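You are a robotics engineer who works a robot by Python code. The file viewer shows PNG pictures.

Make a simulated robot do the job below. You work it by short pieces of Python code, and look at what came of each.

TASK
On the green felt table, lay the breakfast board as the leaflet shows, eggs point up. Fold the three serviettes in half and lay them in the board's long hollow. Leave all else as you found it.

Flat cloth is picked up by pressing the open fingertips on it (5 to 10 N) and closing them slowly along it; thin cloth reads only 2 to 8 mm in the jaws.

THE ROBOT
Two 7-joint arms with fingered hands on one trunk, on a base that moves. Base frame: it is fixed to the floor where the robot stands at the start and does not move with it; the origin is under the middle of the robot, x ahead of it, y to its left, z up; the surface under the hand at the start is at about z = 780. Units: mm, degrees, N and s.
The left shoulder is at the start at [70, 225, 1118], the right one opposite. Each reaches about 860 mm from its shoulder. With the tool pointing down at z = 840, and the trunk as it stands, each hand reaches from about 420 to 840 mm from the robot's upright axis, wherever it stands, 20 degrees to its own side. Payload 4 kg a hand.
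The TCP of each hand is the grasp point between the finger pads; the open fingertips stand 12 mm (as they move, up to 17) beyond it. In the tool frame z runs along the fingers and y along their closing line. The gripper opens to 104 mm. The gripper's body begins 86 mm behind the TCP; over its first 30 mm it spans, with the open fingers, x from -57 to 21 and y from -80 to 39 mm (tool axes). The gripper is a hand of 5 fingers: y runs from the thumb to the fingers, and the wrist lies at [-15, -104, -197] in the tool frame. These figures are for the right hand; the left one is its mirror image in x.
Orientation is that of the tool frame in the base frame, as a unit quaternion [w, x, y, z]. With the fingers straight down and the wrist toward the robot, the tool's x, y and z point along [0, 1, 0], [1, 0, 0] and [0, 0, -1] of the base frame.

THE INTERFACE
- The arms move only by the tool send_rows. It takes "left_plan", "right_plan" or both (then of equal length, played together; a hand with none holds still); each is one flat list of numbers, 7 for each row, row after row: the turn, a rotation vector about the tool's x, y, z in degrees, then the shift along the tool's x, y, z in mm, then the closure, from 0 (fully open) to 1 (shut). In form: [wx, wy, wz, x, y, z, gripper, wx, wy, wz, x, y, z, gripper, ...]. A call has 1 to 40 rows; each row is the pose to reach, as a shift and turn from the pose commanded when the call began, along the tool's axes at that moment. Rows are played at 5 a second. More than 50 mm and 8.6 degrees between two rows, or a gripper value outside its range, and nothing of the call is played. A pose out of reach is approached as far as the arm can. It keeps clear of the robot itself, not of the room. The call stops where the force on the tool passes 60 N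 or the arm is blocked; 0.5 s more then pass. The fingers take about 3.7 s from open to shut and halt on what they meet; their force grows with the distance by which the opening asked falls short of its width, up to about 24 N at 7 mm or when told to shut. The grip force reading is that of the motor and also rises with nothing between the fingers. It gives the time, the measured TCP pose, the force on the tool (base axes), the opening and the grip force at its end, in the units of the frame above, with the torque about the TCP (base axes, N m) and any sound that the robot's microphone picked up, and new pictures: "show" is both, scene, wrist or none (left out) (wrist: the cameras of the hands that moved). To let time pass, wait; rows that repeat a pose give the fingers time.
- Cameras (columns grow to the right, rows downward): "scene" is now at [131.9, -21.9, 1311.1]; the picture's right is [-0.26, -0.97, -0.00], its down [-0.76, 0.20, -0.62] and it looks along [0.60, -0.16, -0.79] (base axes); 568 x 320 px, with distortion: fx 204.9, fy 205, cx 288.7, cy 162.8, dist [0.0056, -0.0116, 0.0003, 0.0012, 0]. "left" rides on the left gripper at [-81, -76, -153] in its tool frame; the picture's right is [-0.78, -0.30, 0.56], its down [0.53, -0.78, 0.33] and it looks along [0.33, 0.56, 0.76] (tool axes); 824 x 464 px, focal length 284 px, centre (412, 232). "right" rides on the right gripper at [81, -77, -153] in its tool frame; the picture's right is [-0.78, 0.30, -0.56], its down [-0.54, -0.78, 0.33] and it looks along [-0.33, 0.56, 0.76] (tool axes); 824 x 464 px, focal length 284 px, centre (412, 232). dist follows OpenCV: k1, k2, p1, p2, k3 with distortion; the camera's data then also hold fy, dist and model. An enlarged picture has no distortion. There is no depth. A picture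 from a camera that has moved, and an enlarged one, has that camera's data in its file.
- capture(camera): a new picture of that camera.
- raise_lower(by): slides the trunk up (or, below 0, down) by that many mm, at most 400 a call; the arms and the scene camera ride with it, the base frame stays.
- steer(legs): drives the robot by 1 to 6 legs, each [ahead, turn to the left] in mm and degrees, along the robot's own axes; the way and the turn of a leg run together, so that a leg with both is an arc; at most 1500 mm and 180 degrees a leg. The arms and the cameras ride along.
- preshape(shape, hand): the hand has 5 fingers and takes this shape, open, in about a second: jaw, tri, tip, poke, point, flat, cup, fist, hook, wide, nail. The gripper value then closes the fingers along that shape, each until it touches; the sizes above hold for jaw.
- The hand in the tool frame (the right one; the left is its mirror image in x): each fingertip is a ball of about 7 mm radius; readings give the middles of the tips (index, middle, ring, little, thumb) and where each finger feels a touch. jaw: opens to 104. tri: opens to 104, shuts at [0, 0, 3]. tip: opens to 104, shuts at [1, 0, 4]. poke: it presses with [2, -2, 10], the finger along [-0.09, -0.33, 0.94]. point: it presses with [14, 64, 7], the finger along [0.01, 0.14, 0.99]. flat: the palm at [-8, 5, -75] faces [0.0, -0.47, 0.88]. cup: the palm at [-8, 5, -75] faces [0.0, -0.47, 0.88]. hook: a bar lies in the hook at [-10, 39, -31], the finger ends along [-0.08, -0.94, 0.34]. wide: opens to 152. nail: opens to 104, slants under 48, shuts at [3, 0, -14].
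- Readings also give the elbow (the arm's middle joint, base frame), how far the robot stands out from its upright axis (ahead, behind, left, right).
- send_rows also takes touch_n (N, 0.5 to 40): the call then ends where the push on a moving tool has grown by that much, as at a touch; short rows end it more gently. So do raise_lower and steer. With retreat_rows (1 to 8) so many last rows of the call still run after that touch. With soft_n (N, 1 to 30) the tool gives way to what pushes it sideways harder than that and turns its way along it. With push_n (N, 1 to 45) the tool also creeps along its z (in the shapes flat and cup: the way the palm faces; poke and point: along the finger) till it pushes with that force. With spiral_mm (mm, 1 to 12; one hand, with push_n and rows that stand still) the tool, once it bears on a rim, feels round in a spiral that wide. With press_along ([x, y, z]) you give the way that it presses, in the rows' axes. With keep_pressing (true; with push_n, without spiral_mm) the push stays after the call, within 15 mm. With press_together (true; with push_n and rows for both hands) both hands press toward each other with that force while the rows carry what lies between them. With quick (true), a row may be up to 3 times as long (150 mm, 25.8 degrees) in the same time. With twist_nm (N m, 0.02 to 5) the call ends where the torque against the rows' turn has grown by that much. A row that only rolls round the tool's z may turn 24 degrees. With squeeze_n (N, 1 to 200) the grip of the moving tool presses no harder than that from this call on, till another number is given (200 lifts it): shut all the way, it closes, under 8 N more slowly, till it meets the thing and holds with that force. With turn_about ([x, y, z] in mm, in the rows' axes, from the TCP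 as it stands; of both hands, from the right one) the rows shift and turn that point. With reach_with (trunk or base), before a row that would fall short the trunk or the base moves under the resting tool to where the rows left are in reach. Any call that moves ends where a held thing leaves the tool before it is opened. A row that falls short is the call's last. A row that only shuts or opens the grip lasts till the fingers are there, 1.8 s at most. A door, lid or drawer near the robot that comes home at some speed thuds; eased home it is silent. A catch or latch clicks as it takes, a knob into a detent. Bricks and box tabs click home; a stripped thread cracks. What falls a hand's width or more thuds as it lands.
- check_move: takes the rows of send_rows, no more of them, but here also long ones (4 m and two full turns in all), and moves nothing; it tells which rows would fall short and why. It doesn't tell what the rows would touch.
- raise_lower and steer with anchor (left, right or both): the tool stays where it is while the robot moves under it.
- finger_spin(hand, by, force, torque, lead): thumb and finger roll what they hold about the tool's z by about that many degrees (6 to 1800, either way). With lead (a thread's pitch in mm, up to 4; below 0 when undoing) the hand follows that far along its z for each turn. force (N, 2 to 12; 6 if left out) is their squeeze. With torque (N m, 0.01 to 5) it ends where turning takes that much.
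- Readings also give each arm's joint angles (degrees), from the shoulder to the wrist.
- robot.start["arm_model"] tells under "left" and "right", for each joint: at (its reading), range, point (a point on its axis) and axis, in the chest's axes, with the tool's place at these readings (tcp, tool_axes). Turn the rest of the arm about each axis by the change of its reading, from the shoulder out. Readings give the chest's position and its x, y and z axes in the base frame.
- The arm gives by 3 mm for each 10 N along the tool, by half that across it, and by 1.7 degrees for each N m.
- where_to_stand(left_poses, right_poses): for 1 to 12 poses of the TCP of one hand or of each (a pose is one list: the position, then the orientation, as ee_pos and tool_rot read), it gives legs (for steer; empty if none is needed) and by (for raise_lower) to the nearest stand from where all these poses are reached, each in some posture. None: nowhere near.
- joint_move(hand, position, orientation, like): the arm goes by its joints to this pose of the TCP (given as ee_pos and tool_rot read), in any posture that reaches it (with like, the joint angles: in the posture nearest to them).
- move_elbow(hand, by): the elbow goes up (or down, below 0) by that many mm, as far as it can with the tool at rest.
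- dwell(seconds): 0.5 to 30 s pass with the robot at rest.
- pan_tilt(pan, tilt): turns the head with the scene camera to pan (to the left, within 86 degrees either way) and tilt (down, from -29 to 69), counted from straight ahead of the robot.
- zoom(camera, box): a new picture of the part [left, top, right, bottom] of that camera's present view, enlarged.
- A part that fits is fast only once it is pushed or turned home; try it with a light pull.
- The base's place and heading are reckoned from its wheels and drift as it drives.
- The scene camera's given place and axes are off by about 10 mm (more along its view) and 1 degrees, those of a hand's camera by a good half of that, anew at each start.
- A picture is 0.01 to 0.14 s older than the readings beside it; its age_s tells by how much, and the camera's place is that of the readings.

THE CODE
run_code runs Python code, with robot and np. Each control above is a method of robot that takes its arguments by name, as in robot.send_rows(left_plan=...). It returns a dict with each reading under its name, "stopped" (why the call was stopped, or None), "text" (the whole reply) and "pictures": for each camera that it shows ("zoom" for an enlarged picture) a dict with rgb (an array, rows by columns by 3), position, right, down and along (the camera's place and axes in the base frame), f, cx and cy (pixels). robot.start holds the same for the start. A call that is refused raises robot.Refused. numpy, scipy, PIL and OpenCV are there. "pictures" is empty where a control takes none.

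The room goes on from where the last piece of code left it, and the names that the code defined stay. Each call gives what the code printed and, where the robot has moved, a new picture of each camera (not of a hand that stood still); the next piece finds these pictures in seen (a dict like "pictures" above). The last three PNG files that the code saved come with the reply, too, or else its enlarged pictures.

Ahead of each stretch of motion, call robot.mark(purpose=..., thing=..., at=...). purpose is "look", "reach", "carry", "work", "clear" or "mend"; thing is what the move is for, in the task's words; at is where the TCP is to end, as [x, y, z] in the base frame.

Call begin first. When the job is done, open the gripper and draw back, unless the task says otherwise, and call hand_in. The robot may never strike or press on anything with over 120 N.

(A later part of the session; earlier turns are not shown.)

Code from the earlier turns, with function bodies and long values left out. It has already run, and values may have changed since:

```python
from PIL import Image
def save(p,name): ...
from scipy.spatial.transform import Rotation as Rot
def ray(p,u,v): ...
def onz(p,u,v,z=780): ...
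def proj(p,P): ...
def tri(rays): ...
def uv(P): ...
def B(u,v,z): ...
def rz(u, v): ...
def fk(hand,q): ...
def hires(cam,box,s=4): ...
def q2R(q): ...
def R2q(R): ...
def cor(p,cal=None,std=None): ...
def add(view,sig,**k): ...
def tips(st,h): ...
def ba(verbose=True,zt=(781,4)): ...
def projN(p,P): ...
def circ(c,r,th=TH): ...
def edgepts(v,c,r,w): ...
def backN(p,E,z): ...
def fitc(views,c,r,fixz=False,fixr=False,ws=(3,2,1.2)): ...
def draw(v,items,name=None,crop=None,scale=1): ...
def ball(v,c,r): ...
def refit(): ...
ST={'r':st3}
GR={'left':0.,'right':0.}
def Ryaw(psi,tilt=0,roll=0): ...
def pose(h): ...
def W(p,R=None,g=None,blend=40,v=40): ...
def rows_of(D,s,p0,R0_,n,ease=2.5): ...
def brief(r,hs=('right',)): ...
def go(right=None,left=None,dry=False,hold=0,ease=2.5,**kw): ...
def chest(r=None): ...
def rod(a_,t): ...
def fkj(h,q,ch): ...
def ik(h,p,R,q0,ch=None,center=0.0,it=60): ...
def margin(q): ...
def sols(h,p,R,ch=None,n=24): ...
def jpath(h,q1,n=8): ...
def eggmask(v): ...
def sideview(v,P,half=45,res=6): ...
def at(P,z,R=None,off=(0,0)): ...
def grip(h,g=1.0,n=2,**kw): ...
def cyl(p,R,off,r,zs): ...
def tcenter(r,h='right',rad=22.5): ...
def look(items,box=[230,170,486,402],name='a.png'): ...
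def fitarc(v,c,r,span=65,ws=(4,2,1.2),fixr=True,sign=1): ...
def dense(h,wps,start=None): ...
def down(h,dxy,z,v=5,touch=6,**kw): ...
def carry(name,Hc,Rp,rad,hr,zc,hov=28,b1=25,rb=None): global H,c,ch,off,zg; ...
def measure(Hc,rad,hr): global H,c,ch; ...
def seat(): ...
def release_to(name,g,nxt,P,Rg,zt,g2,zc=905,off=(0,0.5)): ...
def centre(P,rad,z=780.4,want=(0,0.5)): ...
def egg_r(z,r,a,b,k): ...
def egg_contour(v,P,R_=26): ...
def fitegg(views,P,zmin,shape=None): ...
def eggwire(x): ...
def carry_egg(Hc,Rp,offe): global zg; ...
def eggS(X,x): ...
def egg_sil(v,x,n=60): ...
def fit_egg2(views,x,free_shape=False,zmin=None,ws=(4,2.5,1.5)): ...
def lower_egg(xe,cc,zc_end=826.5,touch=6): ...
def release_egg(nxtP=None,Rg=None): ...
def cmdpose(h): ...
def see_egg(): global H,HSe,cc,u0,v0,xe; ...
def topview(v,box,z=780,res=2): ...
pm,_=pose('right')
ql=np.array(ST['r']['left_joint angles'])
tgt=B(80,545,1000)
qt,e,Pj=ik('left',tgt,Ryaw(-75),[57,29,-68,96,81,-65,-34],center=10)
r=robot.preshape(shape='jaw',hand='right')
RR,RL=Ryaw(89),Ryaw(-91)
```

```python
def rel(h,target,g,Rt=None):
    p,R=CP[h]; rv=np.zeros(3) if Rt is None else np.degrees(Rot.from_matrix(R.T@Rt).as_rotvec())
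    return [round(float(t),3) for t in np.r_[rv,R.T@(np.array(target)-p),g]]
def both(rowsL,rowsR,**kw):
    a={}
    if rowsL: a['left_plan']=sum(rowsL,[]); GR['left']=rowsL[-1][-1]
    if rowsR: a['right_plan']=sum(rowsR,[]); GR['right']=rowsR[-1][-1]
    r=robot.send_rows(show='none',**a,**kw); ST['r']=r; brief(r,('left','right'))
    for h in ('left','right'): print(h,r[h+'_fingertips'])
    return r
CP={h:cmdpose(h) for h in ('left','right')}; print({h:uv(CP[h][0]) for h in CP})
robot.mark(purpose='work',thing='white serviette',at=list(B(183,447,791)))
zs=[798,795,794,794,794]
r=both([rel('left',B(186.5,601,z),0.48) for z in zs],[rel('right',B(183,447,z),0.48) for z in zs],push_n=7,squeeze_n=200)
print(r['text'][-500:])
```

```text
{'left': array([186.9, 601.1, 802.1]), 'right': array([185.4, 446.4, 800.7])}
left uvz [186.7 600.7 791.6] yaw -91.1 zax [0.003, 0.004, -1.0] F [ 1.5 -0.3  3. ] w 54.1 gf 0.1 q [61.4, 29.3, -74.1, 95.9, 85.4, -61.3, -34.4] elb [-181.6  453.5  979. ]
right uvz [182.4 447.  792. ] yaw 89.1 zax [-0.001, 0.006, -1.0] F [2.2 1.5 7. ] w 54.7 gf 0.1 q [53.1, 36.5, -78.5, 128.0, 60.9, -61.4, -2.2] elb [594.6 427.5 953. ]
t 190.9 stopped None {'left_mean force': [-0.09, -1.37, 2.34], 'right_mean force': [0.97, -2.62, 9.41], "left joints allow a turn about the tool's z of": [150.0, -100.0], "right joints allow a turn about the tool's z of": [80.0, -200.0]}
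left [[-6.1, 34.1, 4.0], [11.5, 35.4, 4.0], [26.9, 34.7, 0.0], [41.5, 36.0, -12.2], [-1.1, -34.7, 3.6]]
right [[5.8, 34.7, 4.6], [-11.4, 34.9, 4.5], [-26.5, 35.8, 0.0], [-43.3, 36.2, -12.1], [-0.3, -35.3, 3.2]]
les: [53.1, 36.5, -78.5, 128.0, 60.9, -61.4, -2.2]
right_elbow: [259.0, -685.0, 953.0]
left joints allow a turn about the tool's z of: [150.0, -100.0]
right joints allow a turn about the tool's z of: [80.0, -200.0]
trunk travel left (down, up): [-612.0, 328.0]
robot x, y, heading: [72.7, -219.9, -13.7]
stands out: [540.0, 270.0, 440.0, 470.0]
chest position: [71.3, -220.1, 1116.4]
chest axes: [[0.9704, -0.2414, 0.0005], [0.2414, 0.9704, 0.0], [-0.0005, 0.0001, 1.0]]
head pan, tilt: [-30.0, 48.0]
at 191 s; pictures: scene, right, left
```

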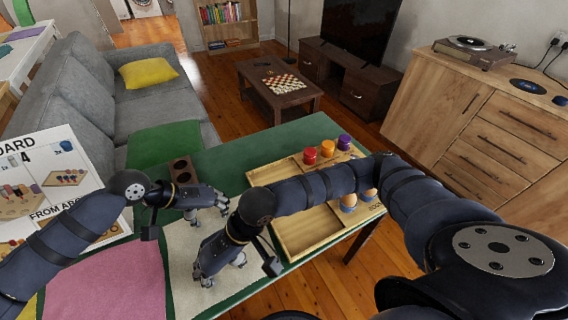

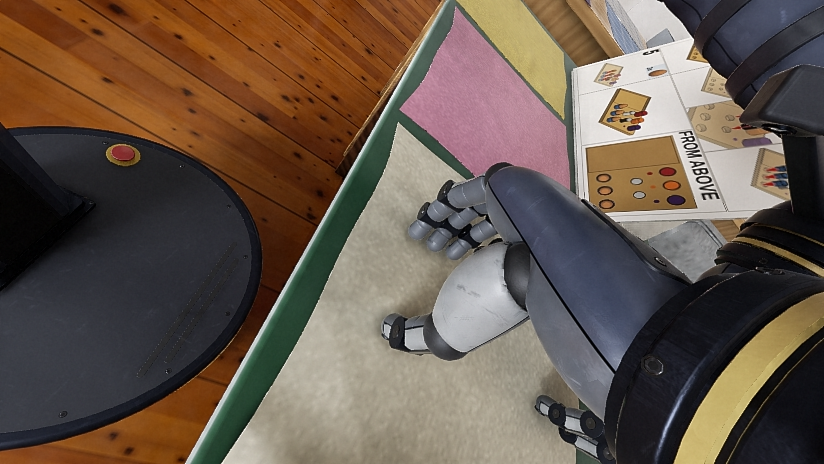

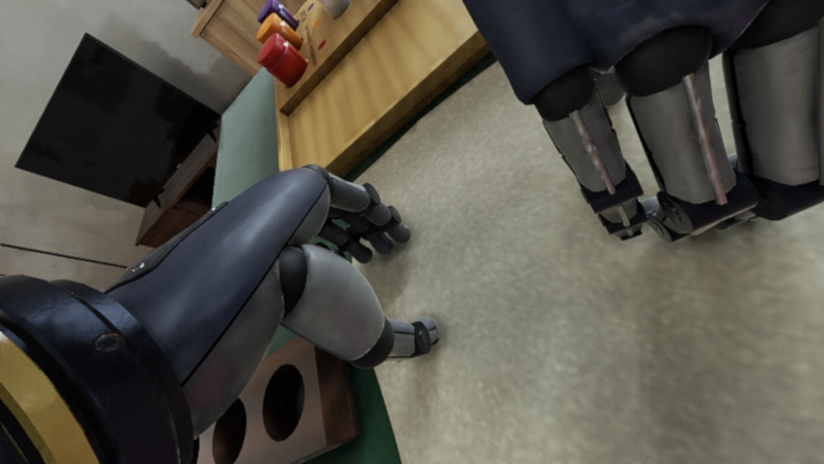

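```python
gs=[0.48]*4+list(np.round(np.arange(0.52,0.89,0.04),2))+[1.0,1.0]
r=both([[0,0,0,0,0,0,float(g)] for g in gs],[[0,0,0,0,0,0,float(g)] for g in gs],push_n=7)
def cap(cam,box,s):
    H=hires(cam,box,s);H['stand']=STAND; return H
STAND=3
HS=cap('scene',[140,170,320,320],5); save(HS,'a.png')
Image.fromarray(topview(HS,[0,350,400,720],res=2)).save('b.png')
```

```text
left uvz [187.6 600.1 791.6] yaw -91.0 zax [0.008, 0.001, -1.0] F [-0.3  0.2  5. ] w 44.9 gf 0.1 q [61.2, 29.3, -74.1, 96.1, 85.3, -61.2, -34.2] elb [-181.3  452.5  978. ]
right uvz [180.9 446.9 792.2] yaw 89.3 zax [-0.004, 0.003, -1.0] F [0.2 0.7 0.9] w 44.5 gf 0.1 q [53.0, 36.3, -78.4, 127.9, 60.9, -61.3, -2.2] elb [593.7 427.2 953. ]
t 192.9 stopped stopped in row 6 (right hand): the held thing left the tool; the commanded pose is now the measured one {'left_mean force': [0.37, -1.2, 6.02], 'left_touch': [None, None, None, None, [-3.5, -33.9, 12.2]], 'right_mean force': [1.62, -2.05, 6.55], "left joints allow a turn about the tool's z of": [150.0, -100.0], "right joints allow a turn about the tool's z of": [80.0, -200.0], 'stopped in row 6 (right hand)': 'the held thing left the tool; the commanded pose is now the measured one'}
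left [[-6.3, 31.9, 3.8], [11.1, 29.9, 3.5], [27.6, 30.2, 0.2], [41.8, 33.7, -12.3], [-0.3, -29.0, 2.9]]
right [[5.1, 31.6, 4.6], [-11.1, 28.7, 4.5], [-26.6, 31.6, 0.4], [-43.6, 32.5, -12.1], [0.6, -28.9, 3.1]]
at 193 s; pictures: scene, right, left, a.png, b.png
```

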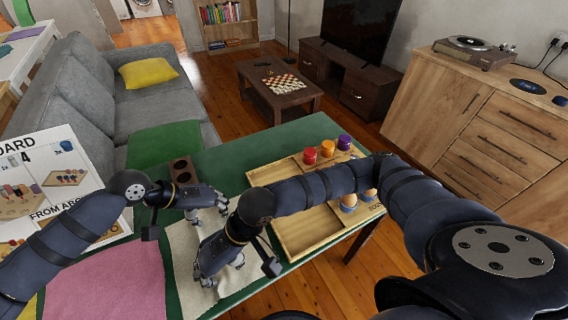

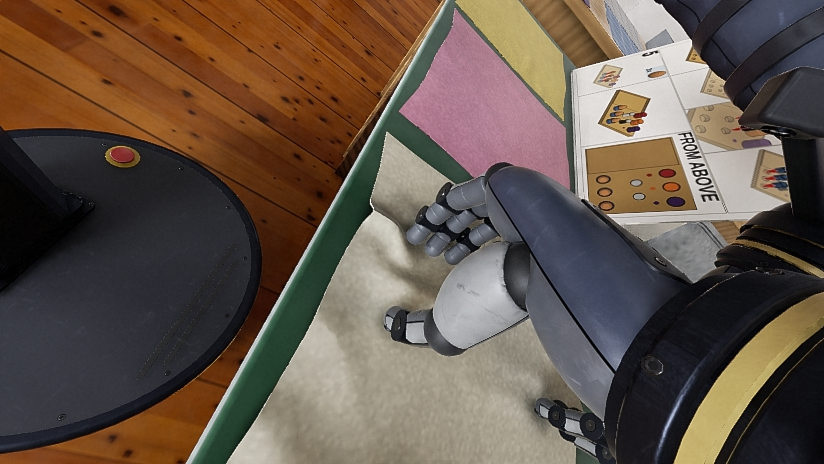

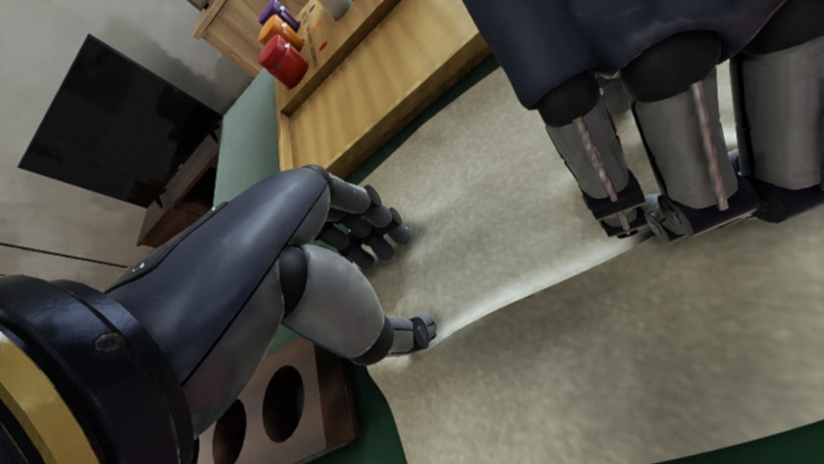

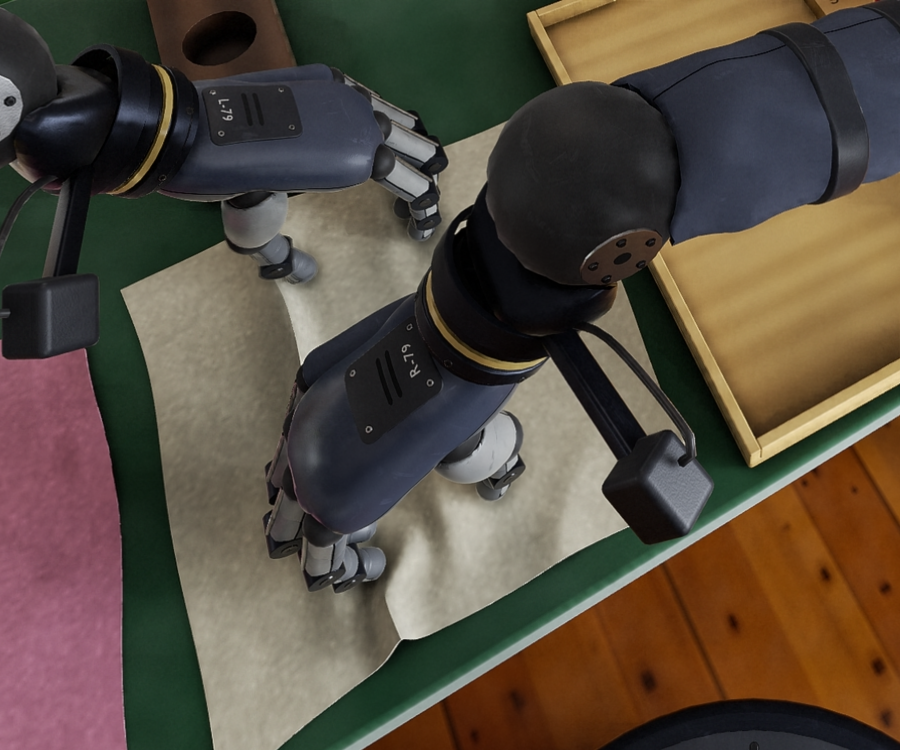

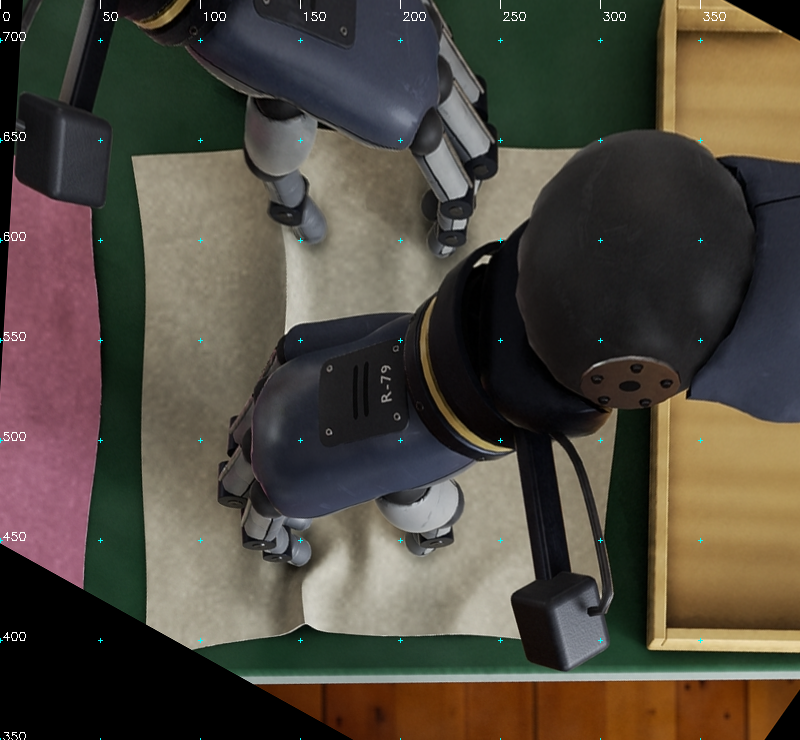

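```python
HR=cap('right',[240,100,600,464],3); save(HR,'a.png')
HL=cap('left',[300,60,824,464],2); save(HL,'b.png')
Image.fromarray(np.hstack([topview(HR,[30,360,340,680],res=2.5),topview(HL,[30,360,340,680],res=2.5)])).save('c.png')
```

```text
at 193 s; pictures: a.png, b.png, c.png
```

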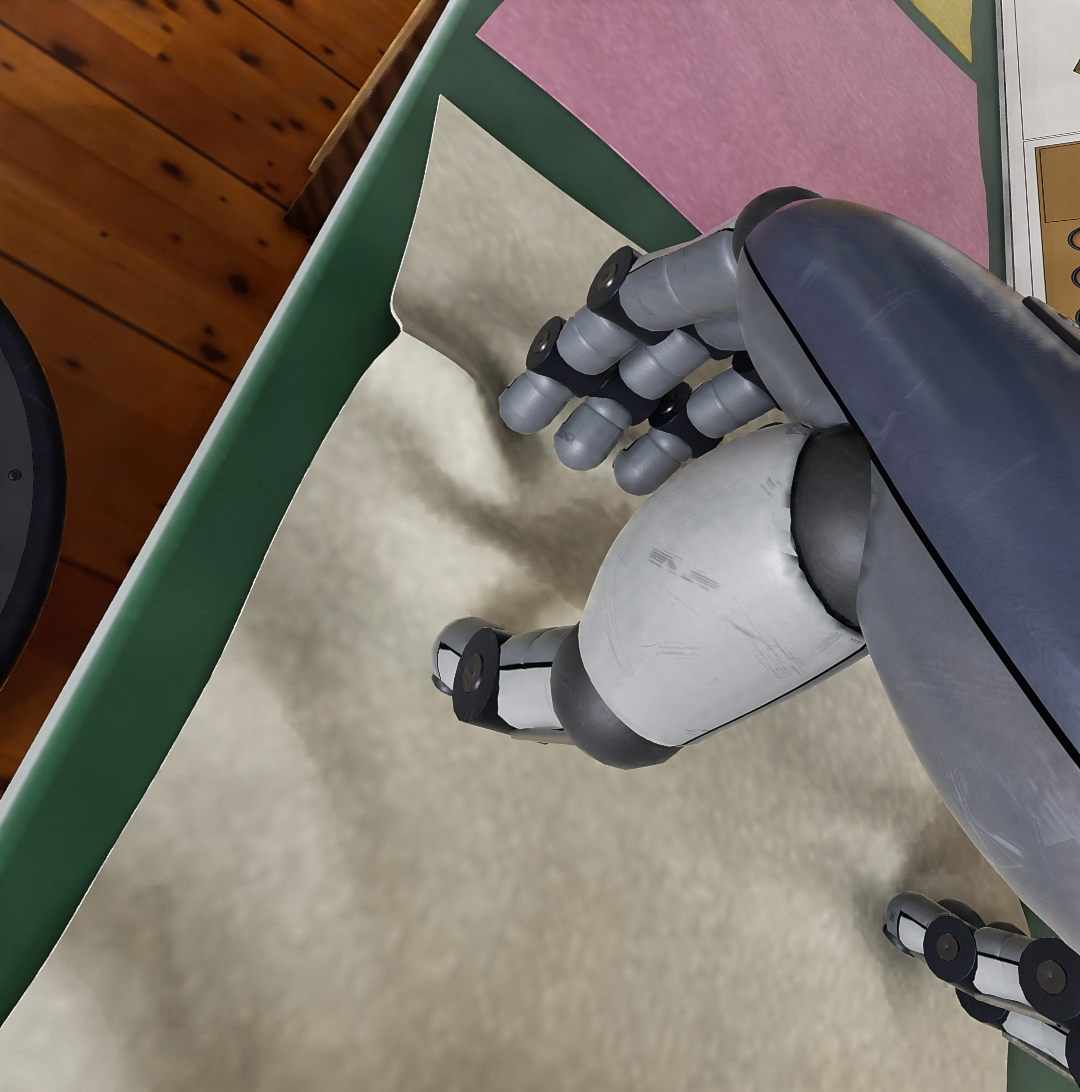

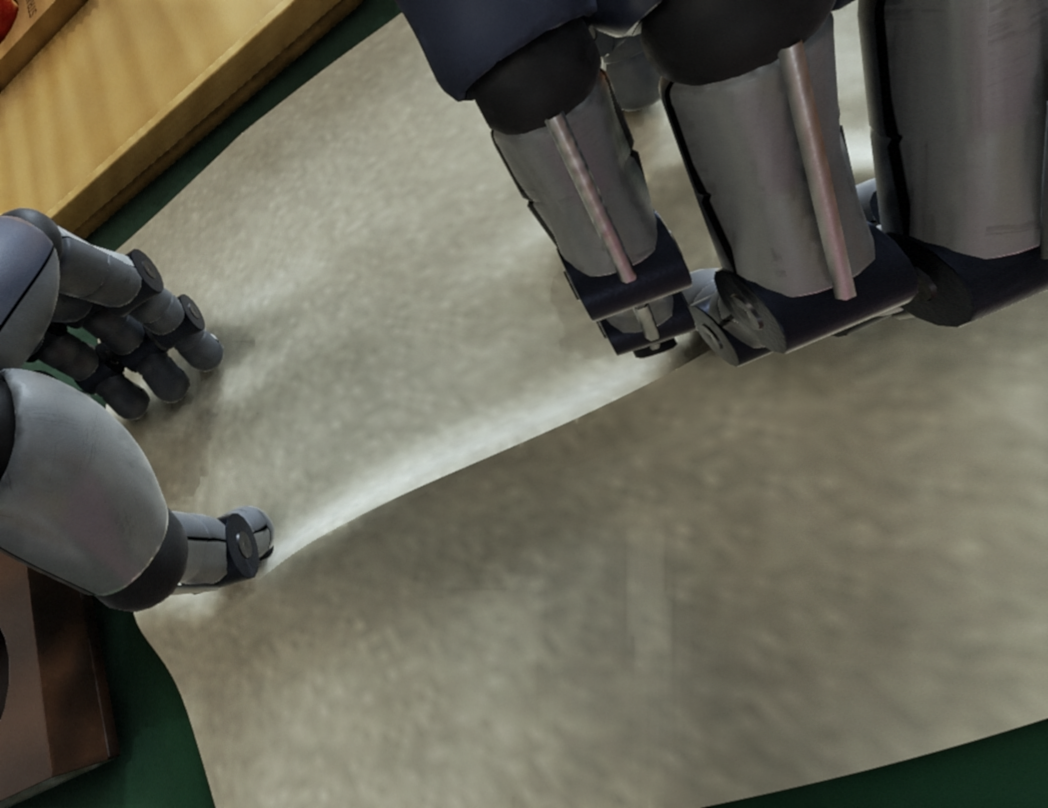

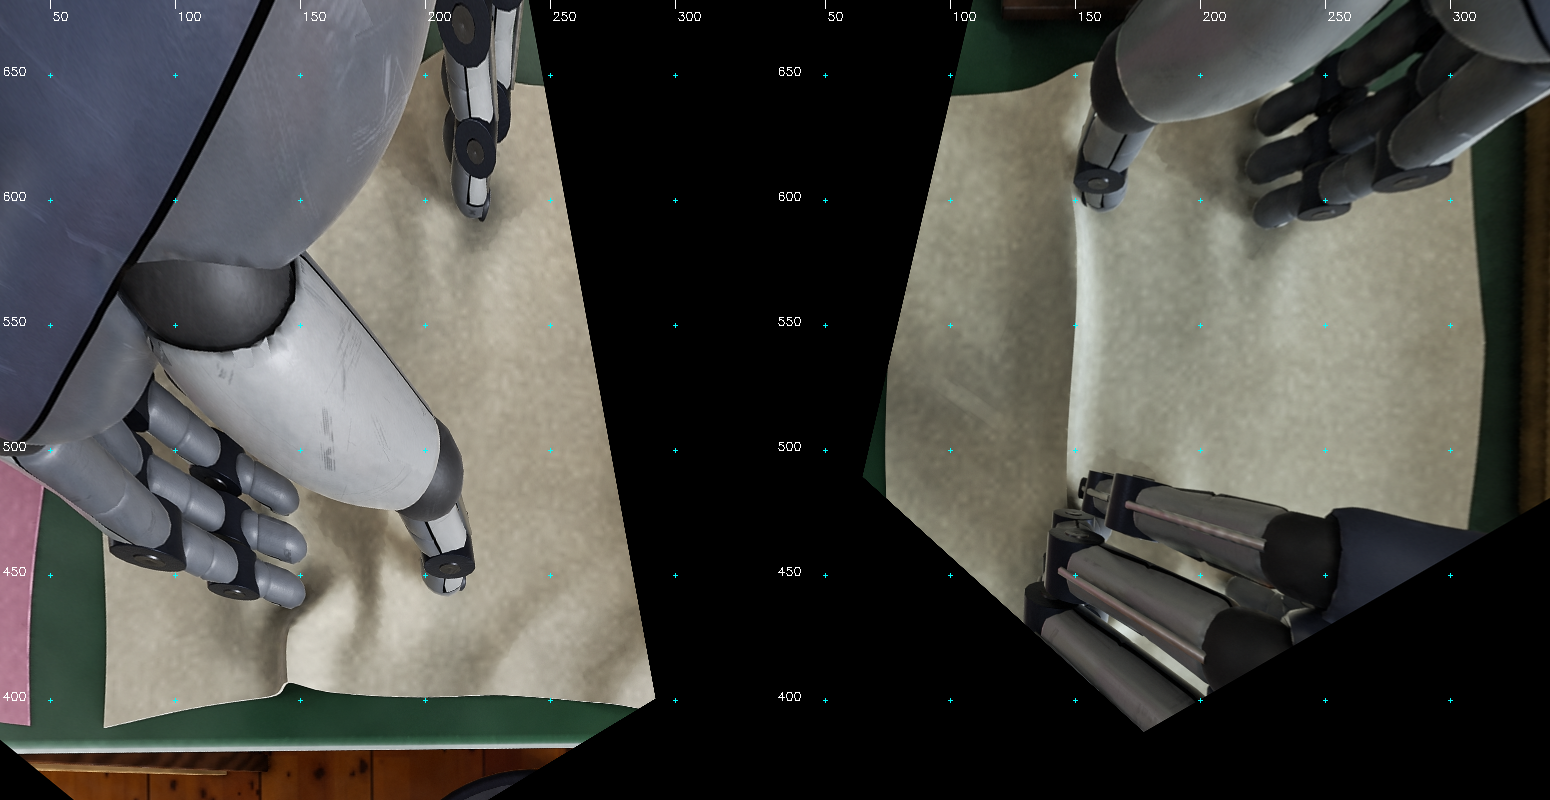

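```python
gs=[0.57]*3+list(np.round(np.arange(0.61,0.90,0.04),2))+[1.0,1.0]
r=both([[0,0,0,0,0,0,float(g)] for g in gs],[[0,0,0,0,0,0,float(g)] for g in gs],push_n=7)
def views(box=[30,360,340,680],sb=[140,170,320,320],z=780):
    global HS,HR,HL
    HS=cap('scene',sb,5); save(HS,'a.png')
    HR=cap('right',[200,60,600,464],2); HL=cap('left',[280,60,824,464],2)
    Image.fromarray(np.hstack([topview(v,box,z=z,res=1.8) for v in (HS,HR,HL)])).save('b.png')
views()
```

```text
left uvz [189.7 599.3 791.8] yaw -91.0 zax [0.012, 0.003, -1.0] F [2.9 1.5 2.2] w 43.2 gf 0.0 q [61.1, 29.3, -74.0, 96.3, 85.2, -60.9, -34.1] elb [-181.3  452.5  977. ]
right uvz [180.2 446.7 792.6] yaw 89.1 zax [-0.002, 0.004, -1.0] F [-0.3  0.6 -0.1] w 45.8 gf 0.0 q [53.1, 36.0, -78.4, 127.9, 60.8, -61.6, -1.9] elb [592.2 428.9 952. ]
t 194.5 stopped stopped in row 3 (left hand): the held thing left the tool; the commanded pose is now the measured one {'left_mean force': [1.41, -3.17, 5.44], 'right_mean force': [0.45, 2.25, 6.0], "left joints allow a turn about the tool's z of": [150.0, -100.0], "right joints allow a turn about the tool's z of": [80.0, -200.0], 'stopped in row 3 (left hand)': 'the held thing left the tool; the commanded pose is now the measured one'}
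left [[-5.4, 29.8, 4.5], [11.4, 28.6, 3.6], [27.6, 30.2, 0.2], [43.6, 31.1, -12.5], [0.3, -27.9, 2.9]]
right [[5.7, 28.3, 4.4], [-11.1, 28.7, 4.5], [-27.2, 29.7, -0.3], [-43.6, 32.5, -12.1], [-0.6, -32.6, 2.9]]
at 195 s; pictures: scene, left, a.png, b.png
```

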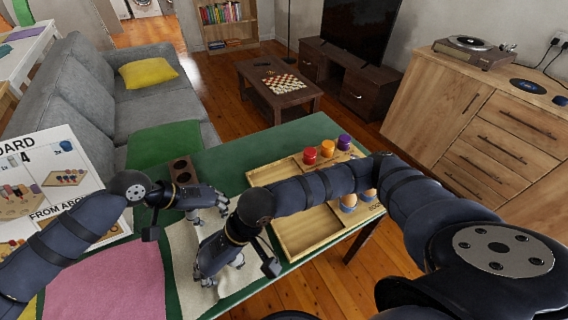

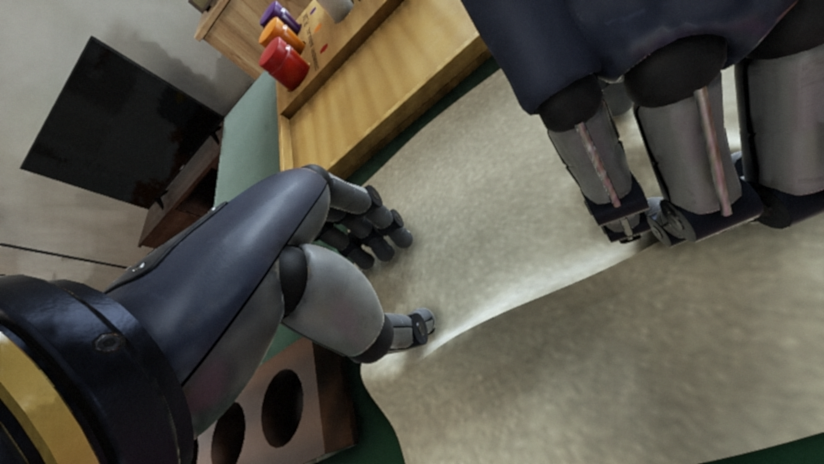

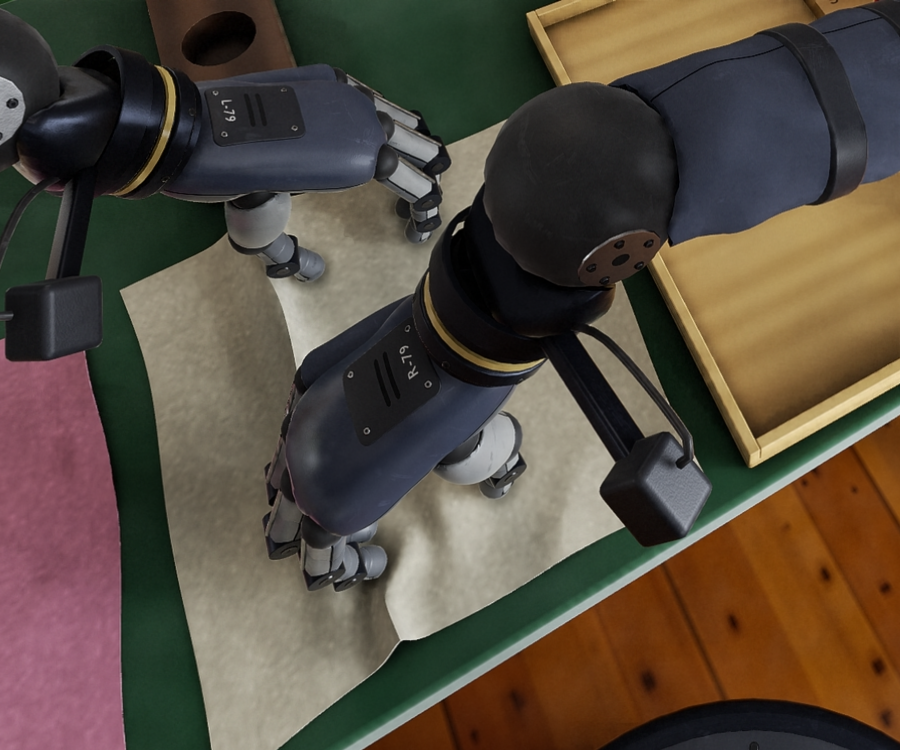

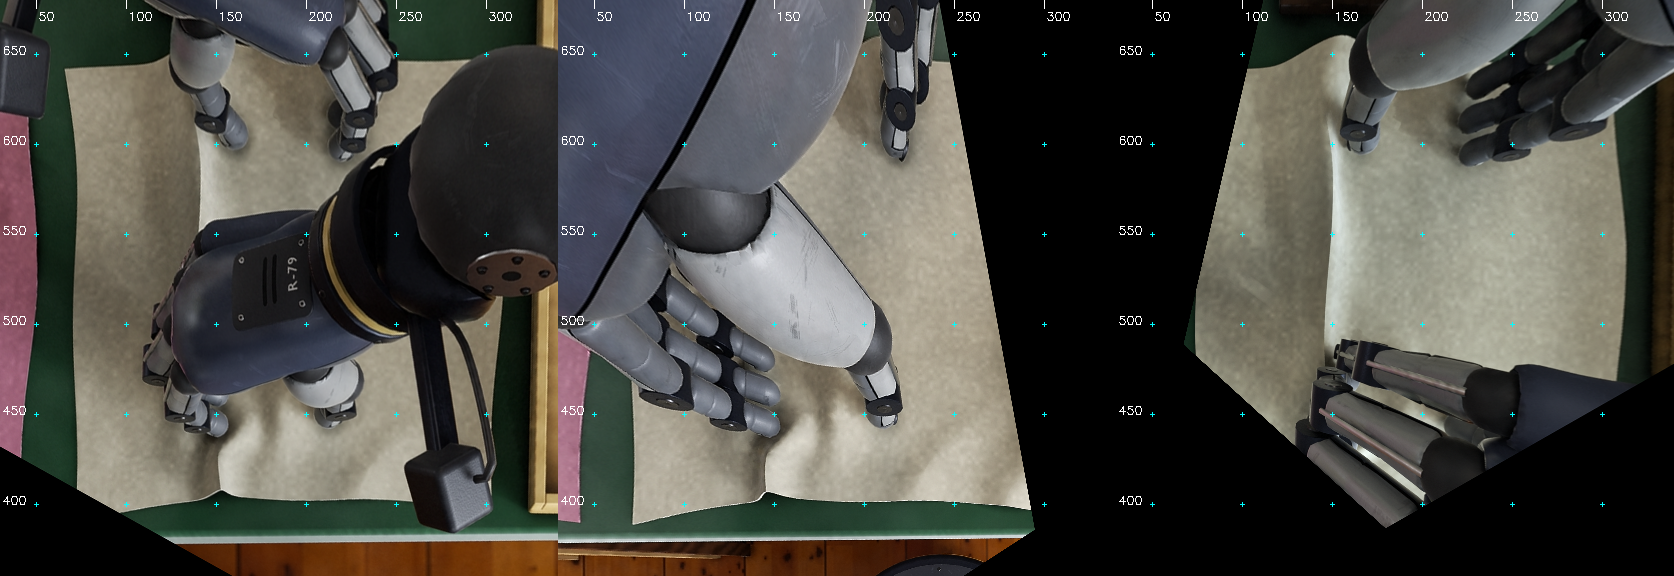

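```python
GR['left']=GR['right']=0.57
CP={h:cmdpose(h) for h in ('left','right')}; print({h:uv(CP[h][0]) for h in CP})
r=both([rel('left',B(188,600,789.3),0.57)]*2,[rel('right',B(181.5,447,789.8),0.57)]*2)
if r['stopped'] is None:
    gs=[0.63,0.69,0.75,0.81,0.87,1.0]
    r=both([[0,0,0,0,0,0,float(g)] for g in gs],[[0,0,0,0,0,0,float(g)] for g in gs])
views()
```

```text
{'left': array([189. , 599.3, 790.5]), 'right': array([179.8, 447.5, 791.9])}
left uvz [189.4 599.9 791.9] yaw -91.1 zax [0.011, 0.005, -1.0] F [3.8 0.3 5.4] w 45.8 gf 0.0 q [61.1, 29.2, -74.0, 96.0, 85.3, -61.0, -34.3] elb [-181.3  452.5  978. ]
right uvz [182.  446.5 792.2] yaw 89.1 zax [-0.001, 0.006, -1.0] F [-0.3  1.   3.5] w 44.9 gf 0.0 q [53.0, 36.3, -78.5, 128.0, 60.8, -61.5, -2.1] elb [593.7 427.2 953. ]
t 195.2 stopped None {"left joints allow a turn about the tool's z of": [150.0, -100.0], "right joints allow a turn about the tool's z of": [80.0, -200.0]}
left [[-5.4, 29.8, 4.5], [11.4, 28.6, 3.6], [27.6, 30.2, 0.2], [43.6, 31.1, -12.5], [-0.4, -30.9, 3.6]]
right [[5.7, 28.3, 4.4], [-11.1, 28.7, 4.5], [-27.2, 29.7, -0.3], [-43.6, 32.5, -12.1], [-0.4, -31.3, 3.5]]
left uvz [188.  600.3 792.2] yaw -91.1 zax [0.012, 0.003, -1.0] F [ 1.5 -0.7  1.8] w 33.1 gf 0.1 q [61.1, 29.4, -73.9, 96.1, 85.4, -61.0, -34.4] elb [-182.3  452.2  978. ]
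right uvz [180.8 446.3 791.4] yaw 89.2 zax [-0.007, 0.005, -1.0] F [-0.9  0.5 -0.1] w 18.5 gf 4.6 q [52.8, 36.4, -78.5, 128.0, 60.6, -61.1, -2.2] elb [593.7 427.2 952. ]
t 196.7 stopped stopped in row 2 (left hand): the held thing left the tool; the commanded pose is now the measured one {'left_mean force': [-0.11, -1.51, 3.9], 'right_mean force': [0.82, -0.12, 2.05], "left joints allow a turn about the tool's z of": [150.0, -110.0], "right joints allow a turn about the tool's z of": [80.0, -200.0], 'stopped in row 2 (left hand)': 'the held thing left the tool; the commanded pose is now the measured one'}
left [[-5.5, 25.0, 4.5], [10.7, 23.9, 3.7], [27.0, 23.0, -0.4], [43.0, 24.9, -11.7], [-0.1, -23.4, 2.9]]
right [[6.0, 12.9, 2.4], [-10.8, 15.6, 2.8], [-26.4, 11.9, -0.6], [-42.4, 13.8, -12.3], [-0.3, -11.2, 1.0]]
at 197 s; pictures: scene, right, left, a.png, b.png
```

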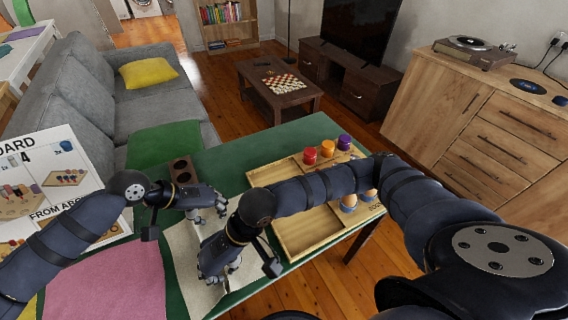

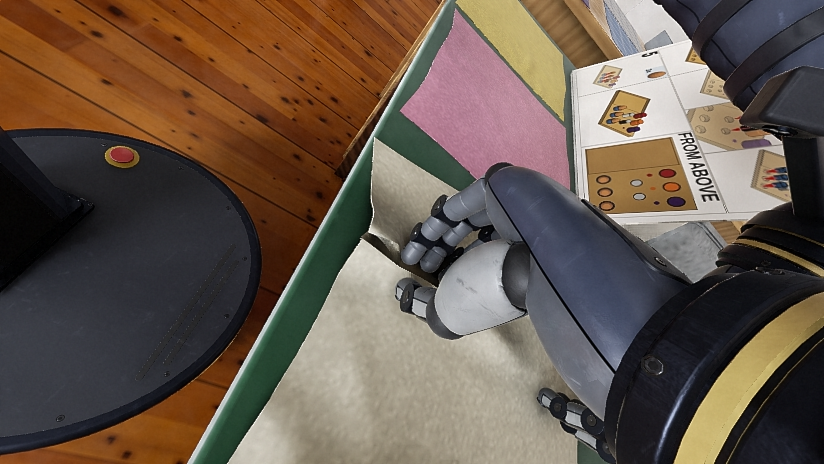

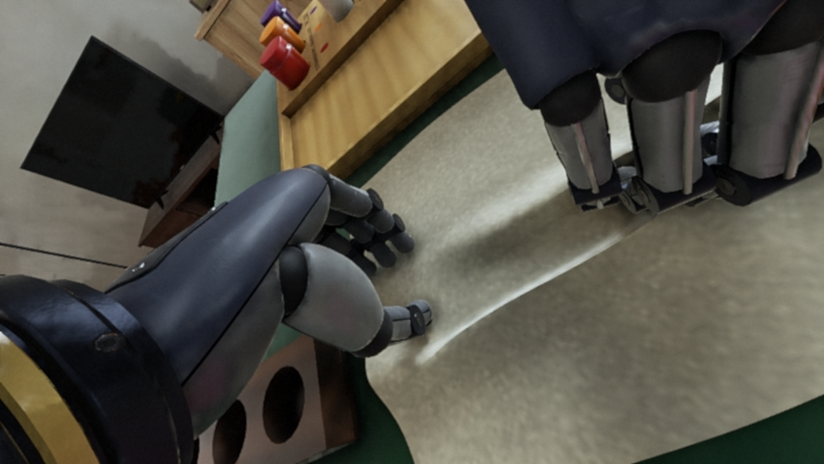

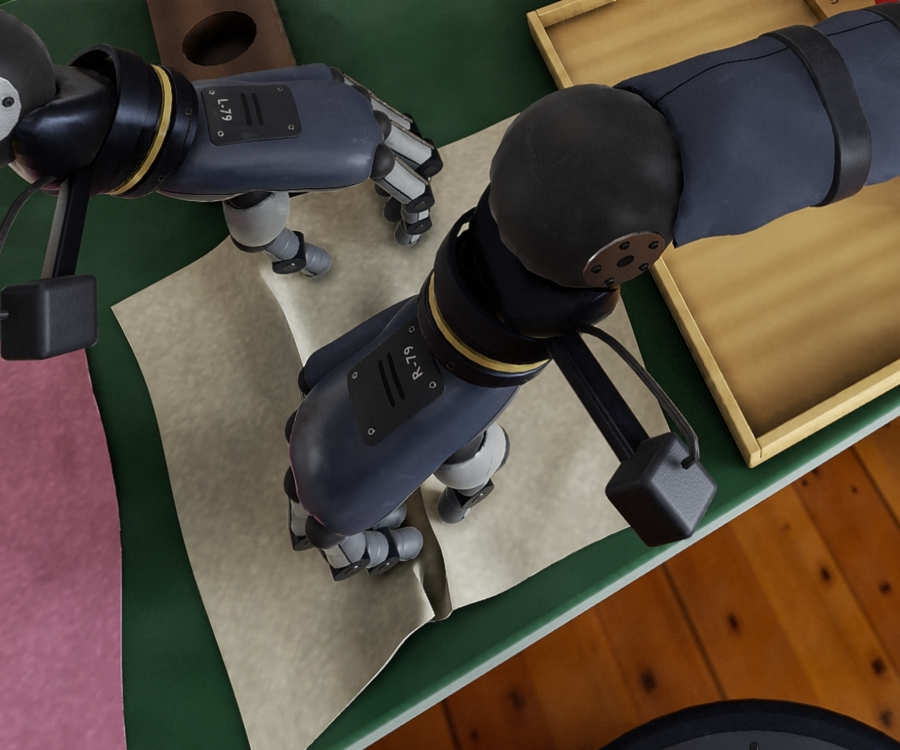

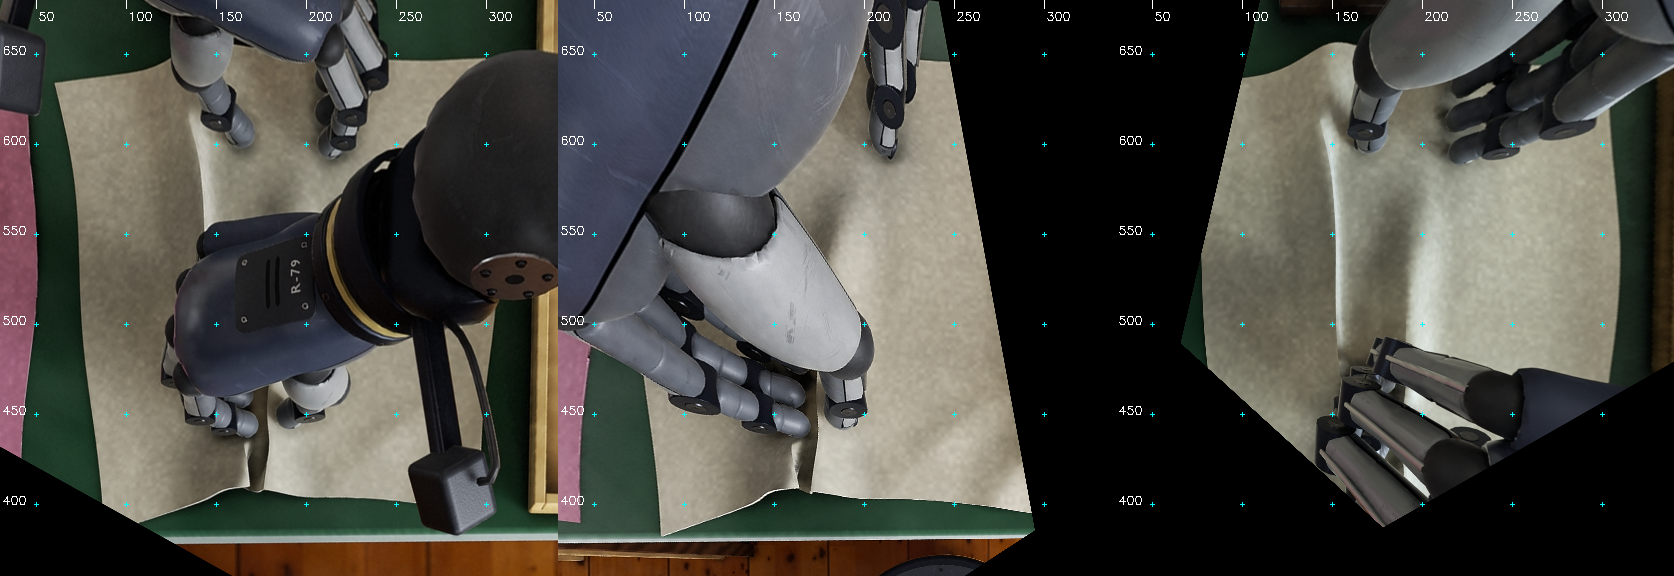

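```python
GR['left']=0.69;GR['right']=0.83
CP={h:cmdpose(h) for h in ('left','right')}; print({h:uv(CP[h][0]) for h in CP})
L_=[rel('left',B(187.5,600,788),0.69)]*3+[rel('left',B(187.5,600,788),1.0)]*3
R_=[rel('right',B(181,446.5,789),0.83)]*3+[rel('right',B(181,446.5,789),1.0)]*3
r=both(L_,R_)
views()
```

```text
{'left': array([187.9, 600.7, 791.5]), 'right': array([181.2, 446.8, 789.7])}
left uvz [187.9 599.9 791.7] yaw -91.0 zax [0.009, 0.005, -1.0] F [ 2.7  0.4 10.8] w 34.1 gf 0.0 q [61.1, 29.3, -74.0, 96.1, 85.1, -61.1, -34.2] elb [-181.3  452.5  978. ]
right uvz [180.6 446.6 792.8] yaw 89.1 zax [-0.007, 0.005, -1.0] F [-1.3  2.8  5.5] w 0.0 gf 23.8 q [53.0, 36.3, -78.3, 127.9, 60.8, -61.3, -2.2] elb [593.7 427.2 953. ]
t 202.8 stopped None {'left_mean force': [-0.25, -2.44, 10.76], 'left_touch': [None, None, None, None, [-4.1, -27.5, 11.5]], 'right_mean force': [2.31, -0.01, 5.88], "left joints allow a turn about the tool's z of": [150.0, -100.0], "right joints allow a turn about the tool's z of": [80.0, -200.0]}
left [[-4.9, 22.8, 3.2], [10.7, 23.9, 3.7], [27.0, 23.0, -0.4], [43.0, 24.9, -11.7], [-0.1, -23.4, 2.9]]
right [[8.0, 4.6, 4.7], [-12.0, 3.7, 4.0], [-27.3, -0.5, 1.2], [-42.0, 1.2, -12.0], [-1.0, -3.4, 3.3]]
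at 203 s; pictures: scene, right, a.png, b.png
```

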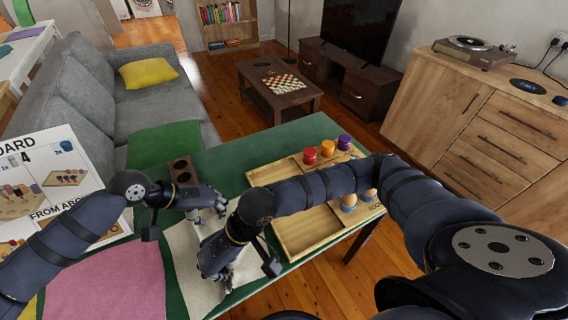

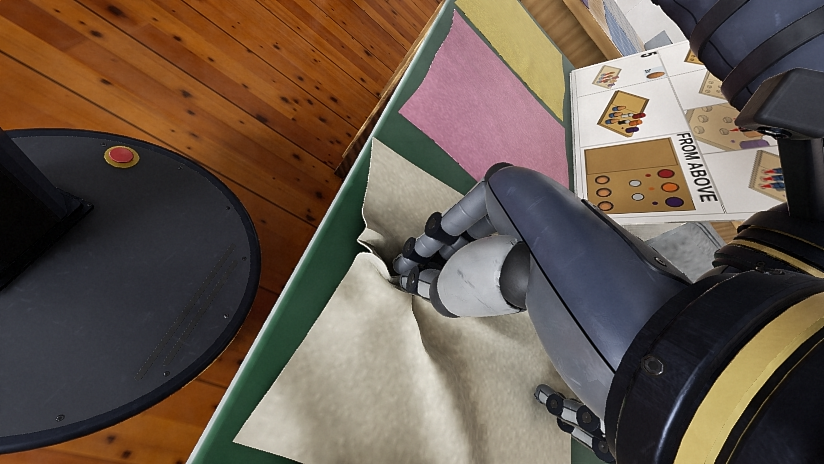

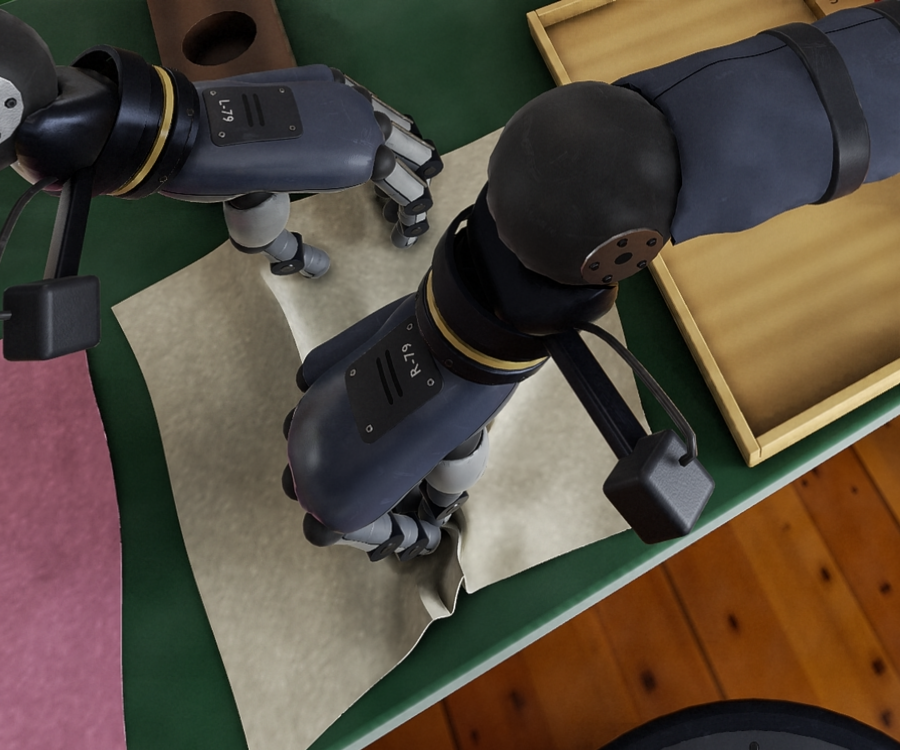

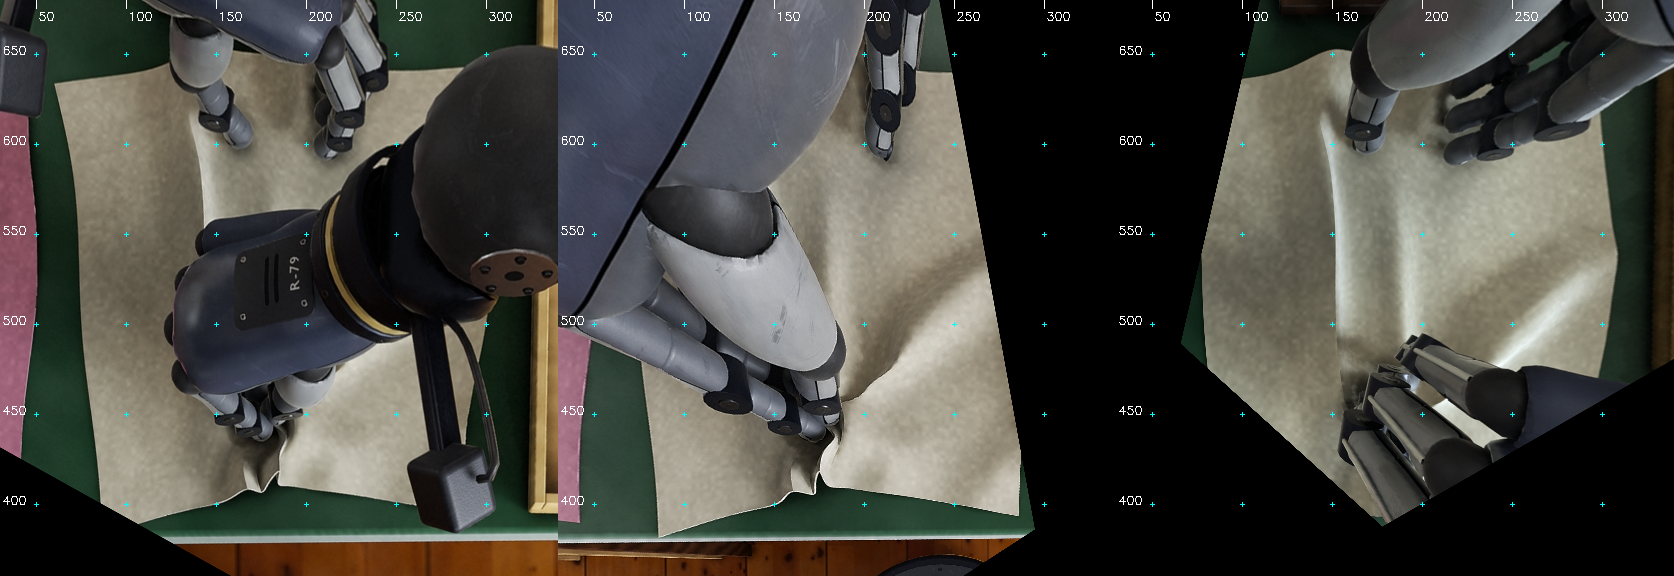

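```python
print(r['text'])
H1=cap('left',[320,190,500,400],4); H2=cap('right',[330,200,470,330],5); H3=cap('scene',[190,200,270,300],6)
save(H1,'a.png');save(H2,'b.png');save(H3,'c.png')
```

```text
time_s: 202.8
left_ee_pos: [530.8, -336.8, 791.7]
left_tool_rot: [0.005, 0.99, -0.139, 0.002]
left_wrist_force: [-0.3, -2.7, 10.8]
left_mean force: [-0.25, -2.44, 10.76]
left_ft_torque: [0.88, -0.01, -0.08]
left_gripper_width: 34.1
left_gripper_force: 0.0
left_shape: jaw
left_fingertips: [[-4.9, 22.8, 3.2], [10.7, 23.9, 3.7], [27.0, 23.0, -0.4], [43.0, 24.9, -11.7], [-0.1, -23.4, 2.9]]
left_touch: [-, -, -, -, [-4.1, -27.5, 11.5]]
left_joint angles: [61.1, 29.3, -74.0, 96.1, 85.1, -61.1, -34.2]
left_elbow: [484.0, 58.0, 978.0]
right_ee_pos: [384.7, -290.0, 792.8]
right_tool_rot: [0.003, 0.138, 0.99, 0.003]
right_wrist_force: [3.0, 0.5, 5.5]
right_mean force: [2.31, -0.01, 5.88]
right_ft_torque: [-0.08, 0.15, 0.24]
right_gripper_width: 0.0
right_gripper_force: 23.8
right_shape: jaw
right_fingertips: [[8.0, 4.6, 4.7], [-12.0, 3.7, 4.0], [-27.3, -0.5, 1.2], [-42.0, 1.2, -12.0], [-1.0, -3.4, 3.3]]
right_joint angles: [53.0, 36.3, -78.3, 127.9, 60.8, -61.3, -2.2]
right_elbow: [259.0, -684.0, 953.0]
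left joints allow a turn about the tool's z of: [150.0, -100.0]
right joints allow a turn about the tool's z of: [80.0, -200.0]
trunk travel left (down, up): [-612.0, 328.0]
robot x, y, heading: [72.7, -219.9, -13.7]
stands out: [540.0, 270.0, 440.0, 470.0]
chest position: [70.9, -219.9, 1116.5]
chest axes: [[0.9704, -0.2414, 0.0009], [0.2414, 0.9704, -0.0001], [-0.0008, 0.0003, 1.0]]
head pan, tilt: [-30.0, 48.0]
at 203 s; pictures: a.png, b.png, c.png
```

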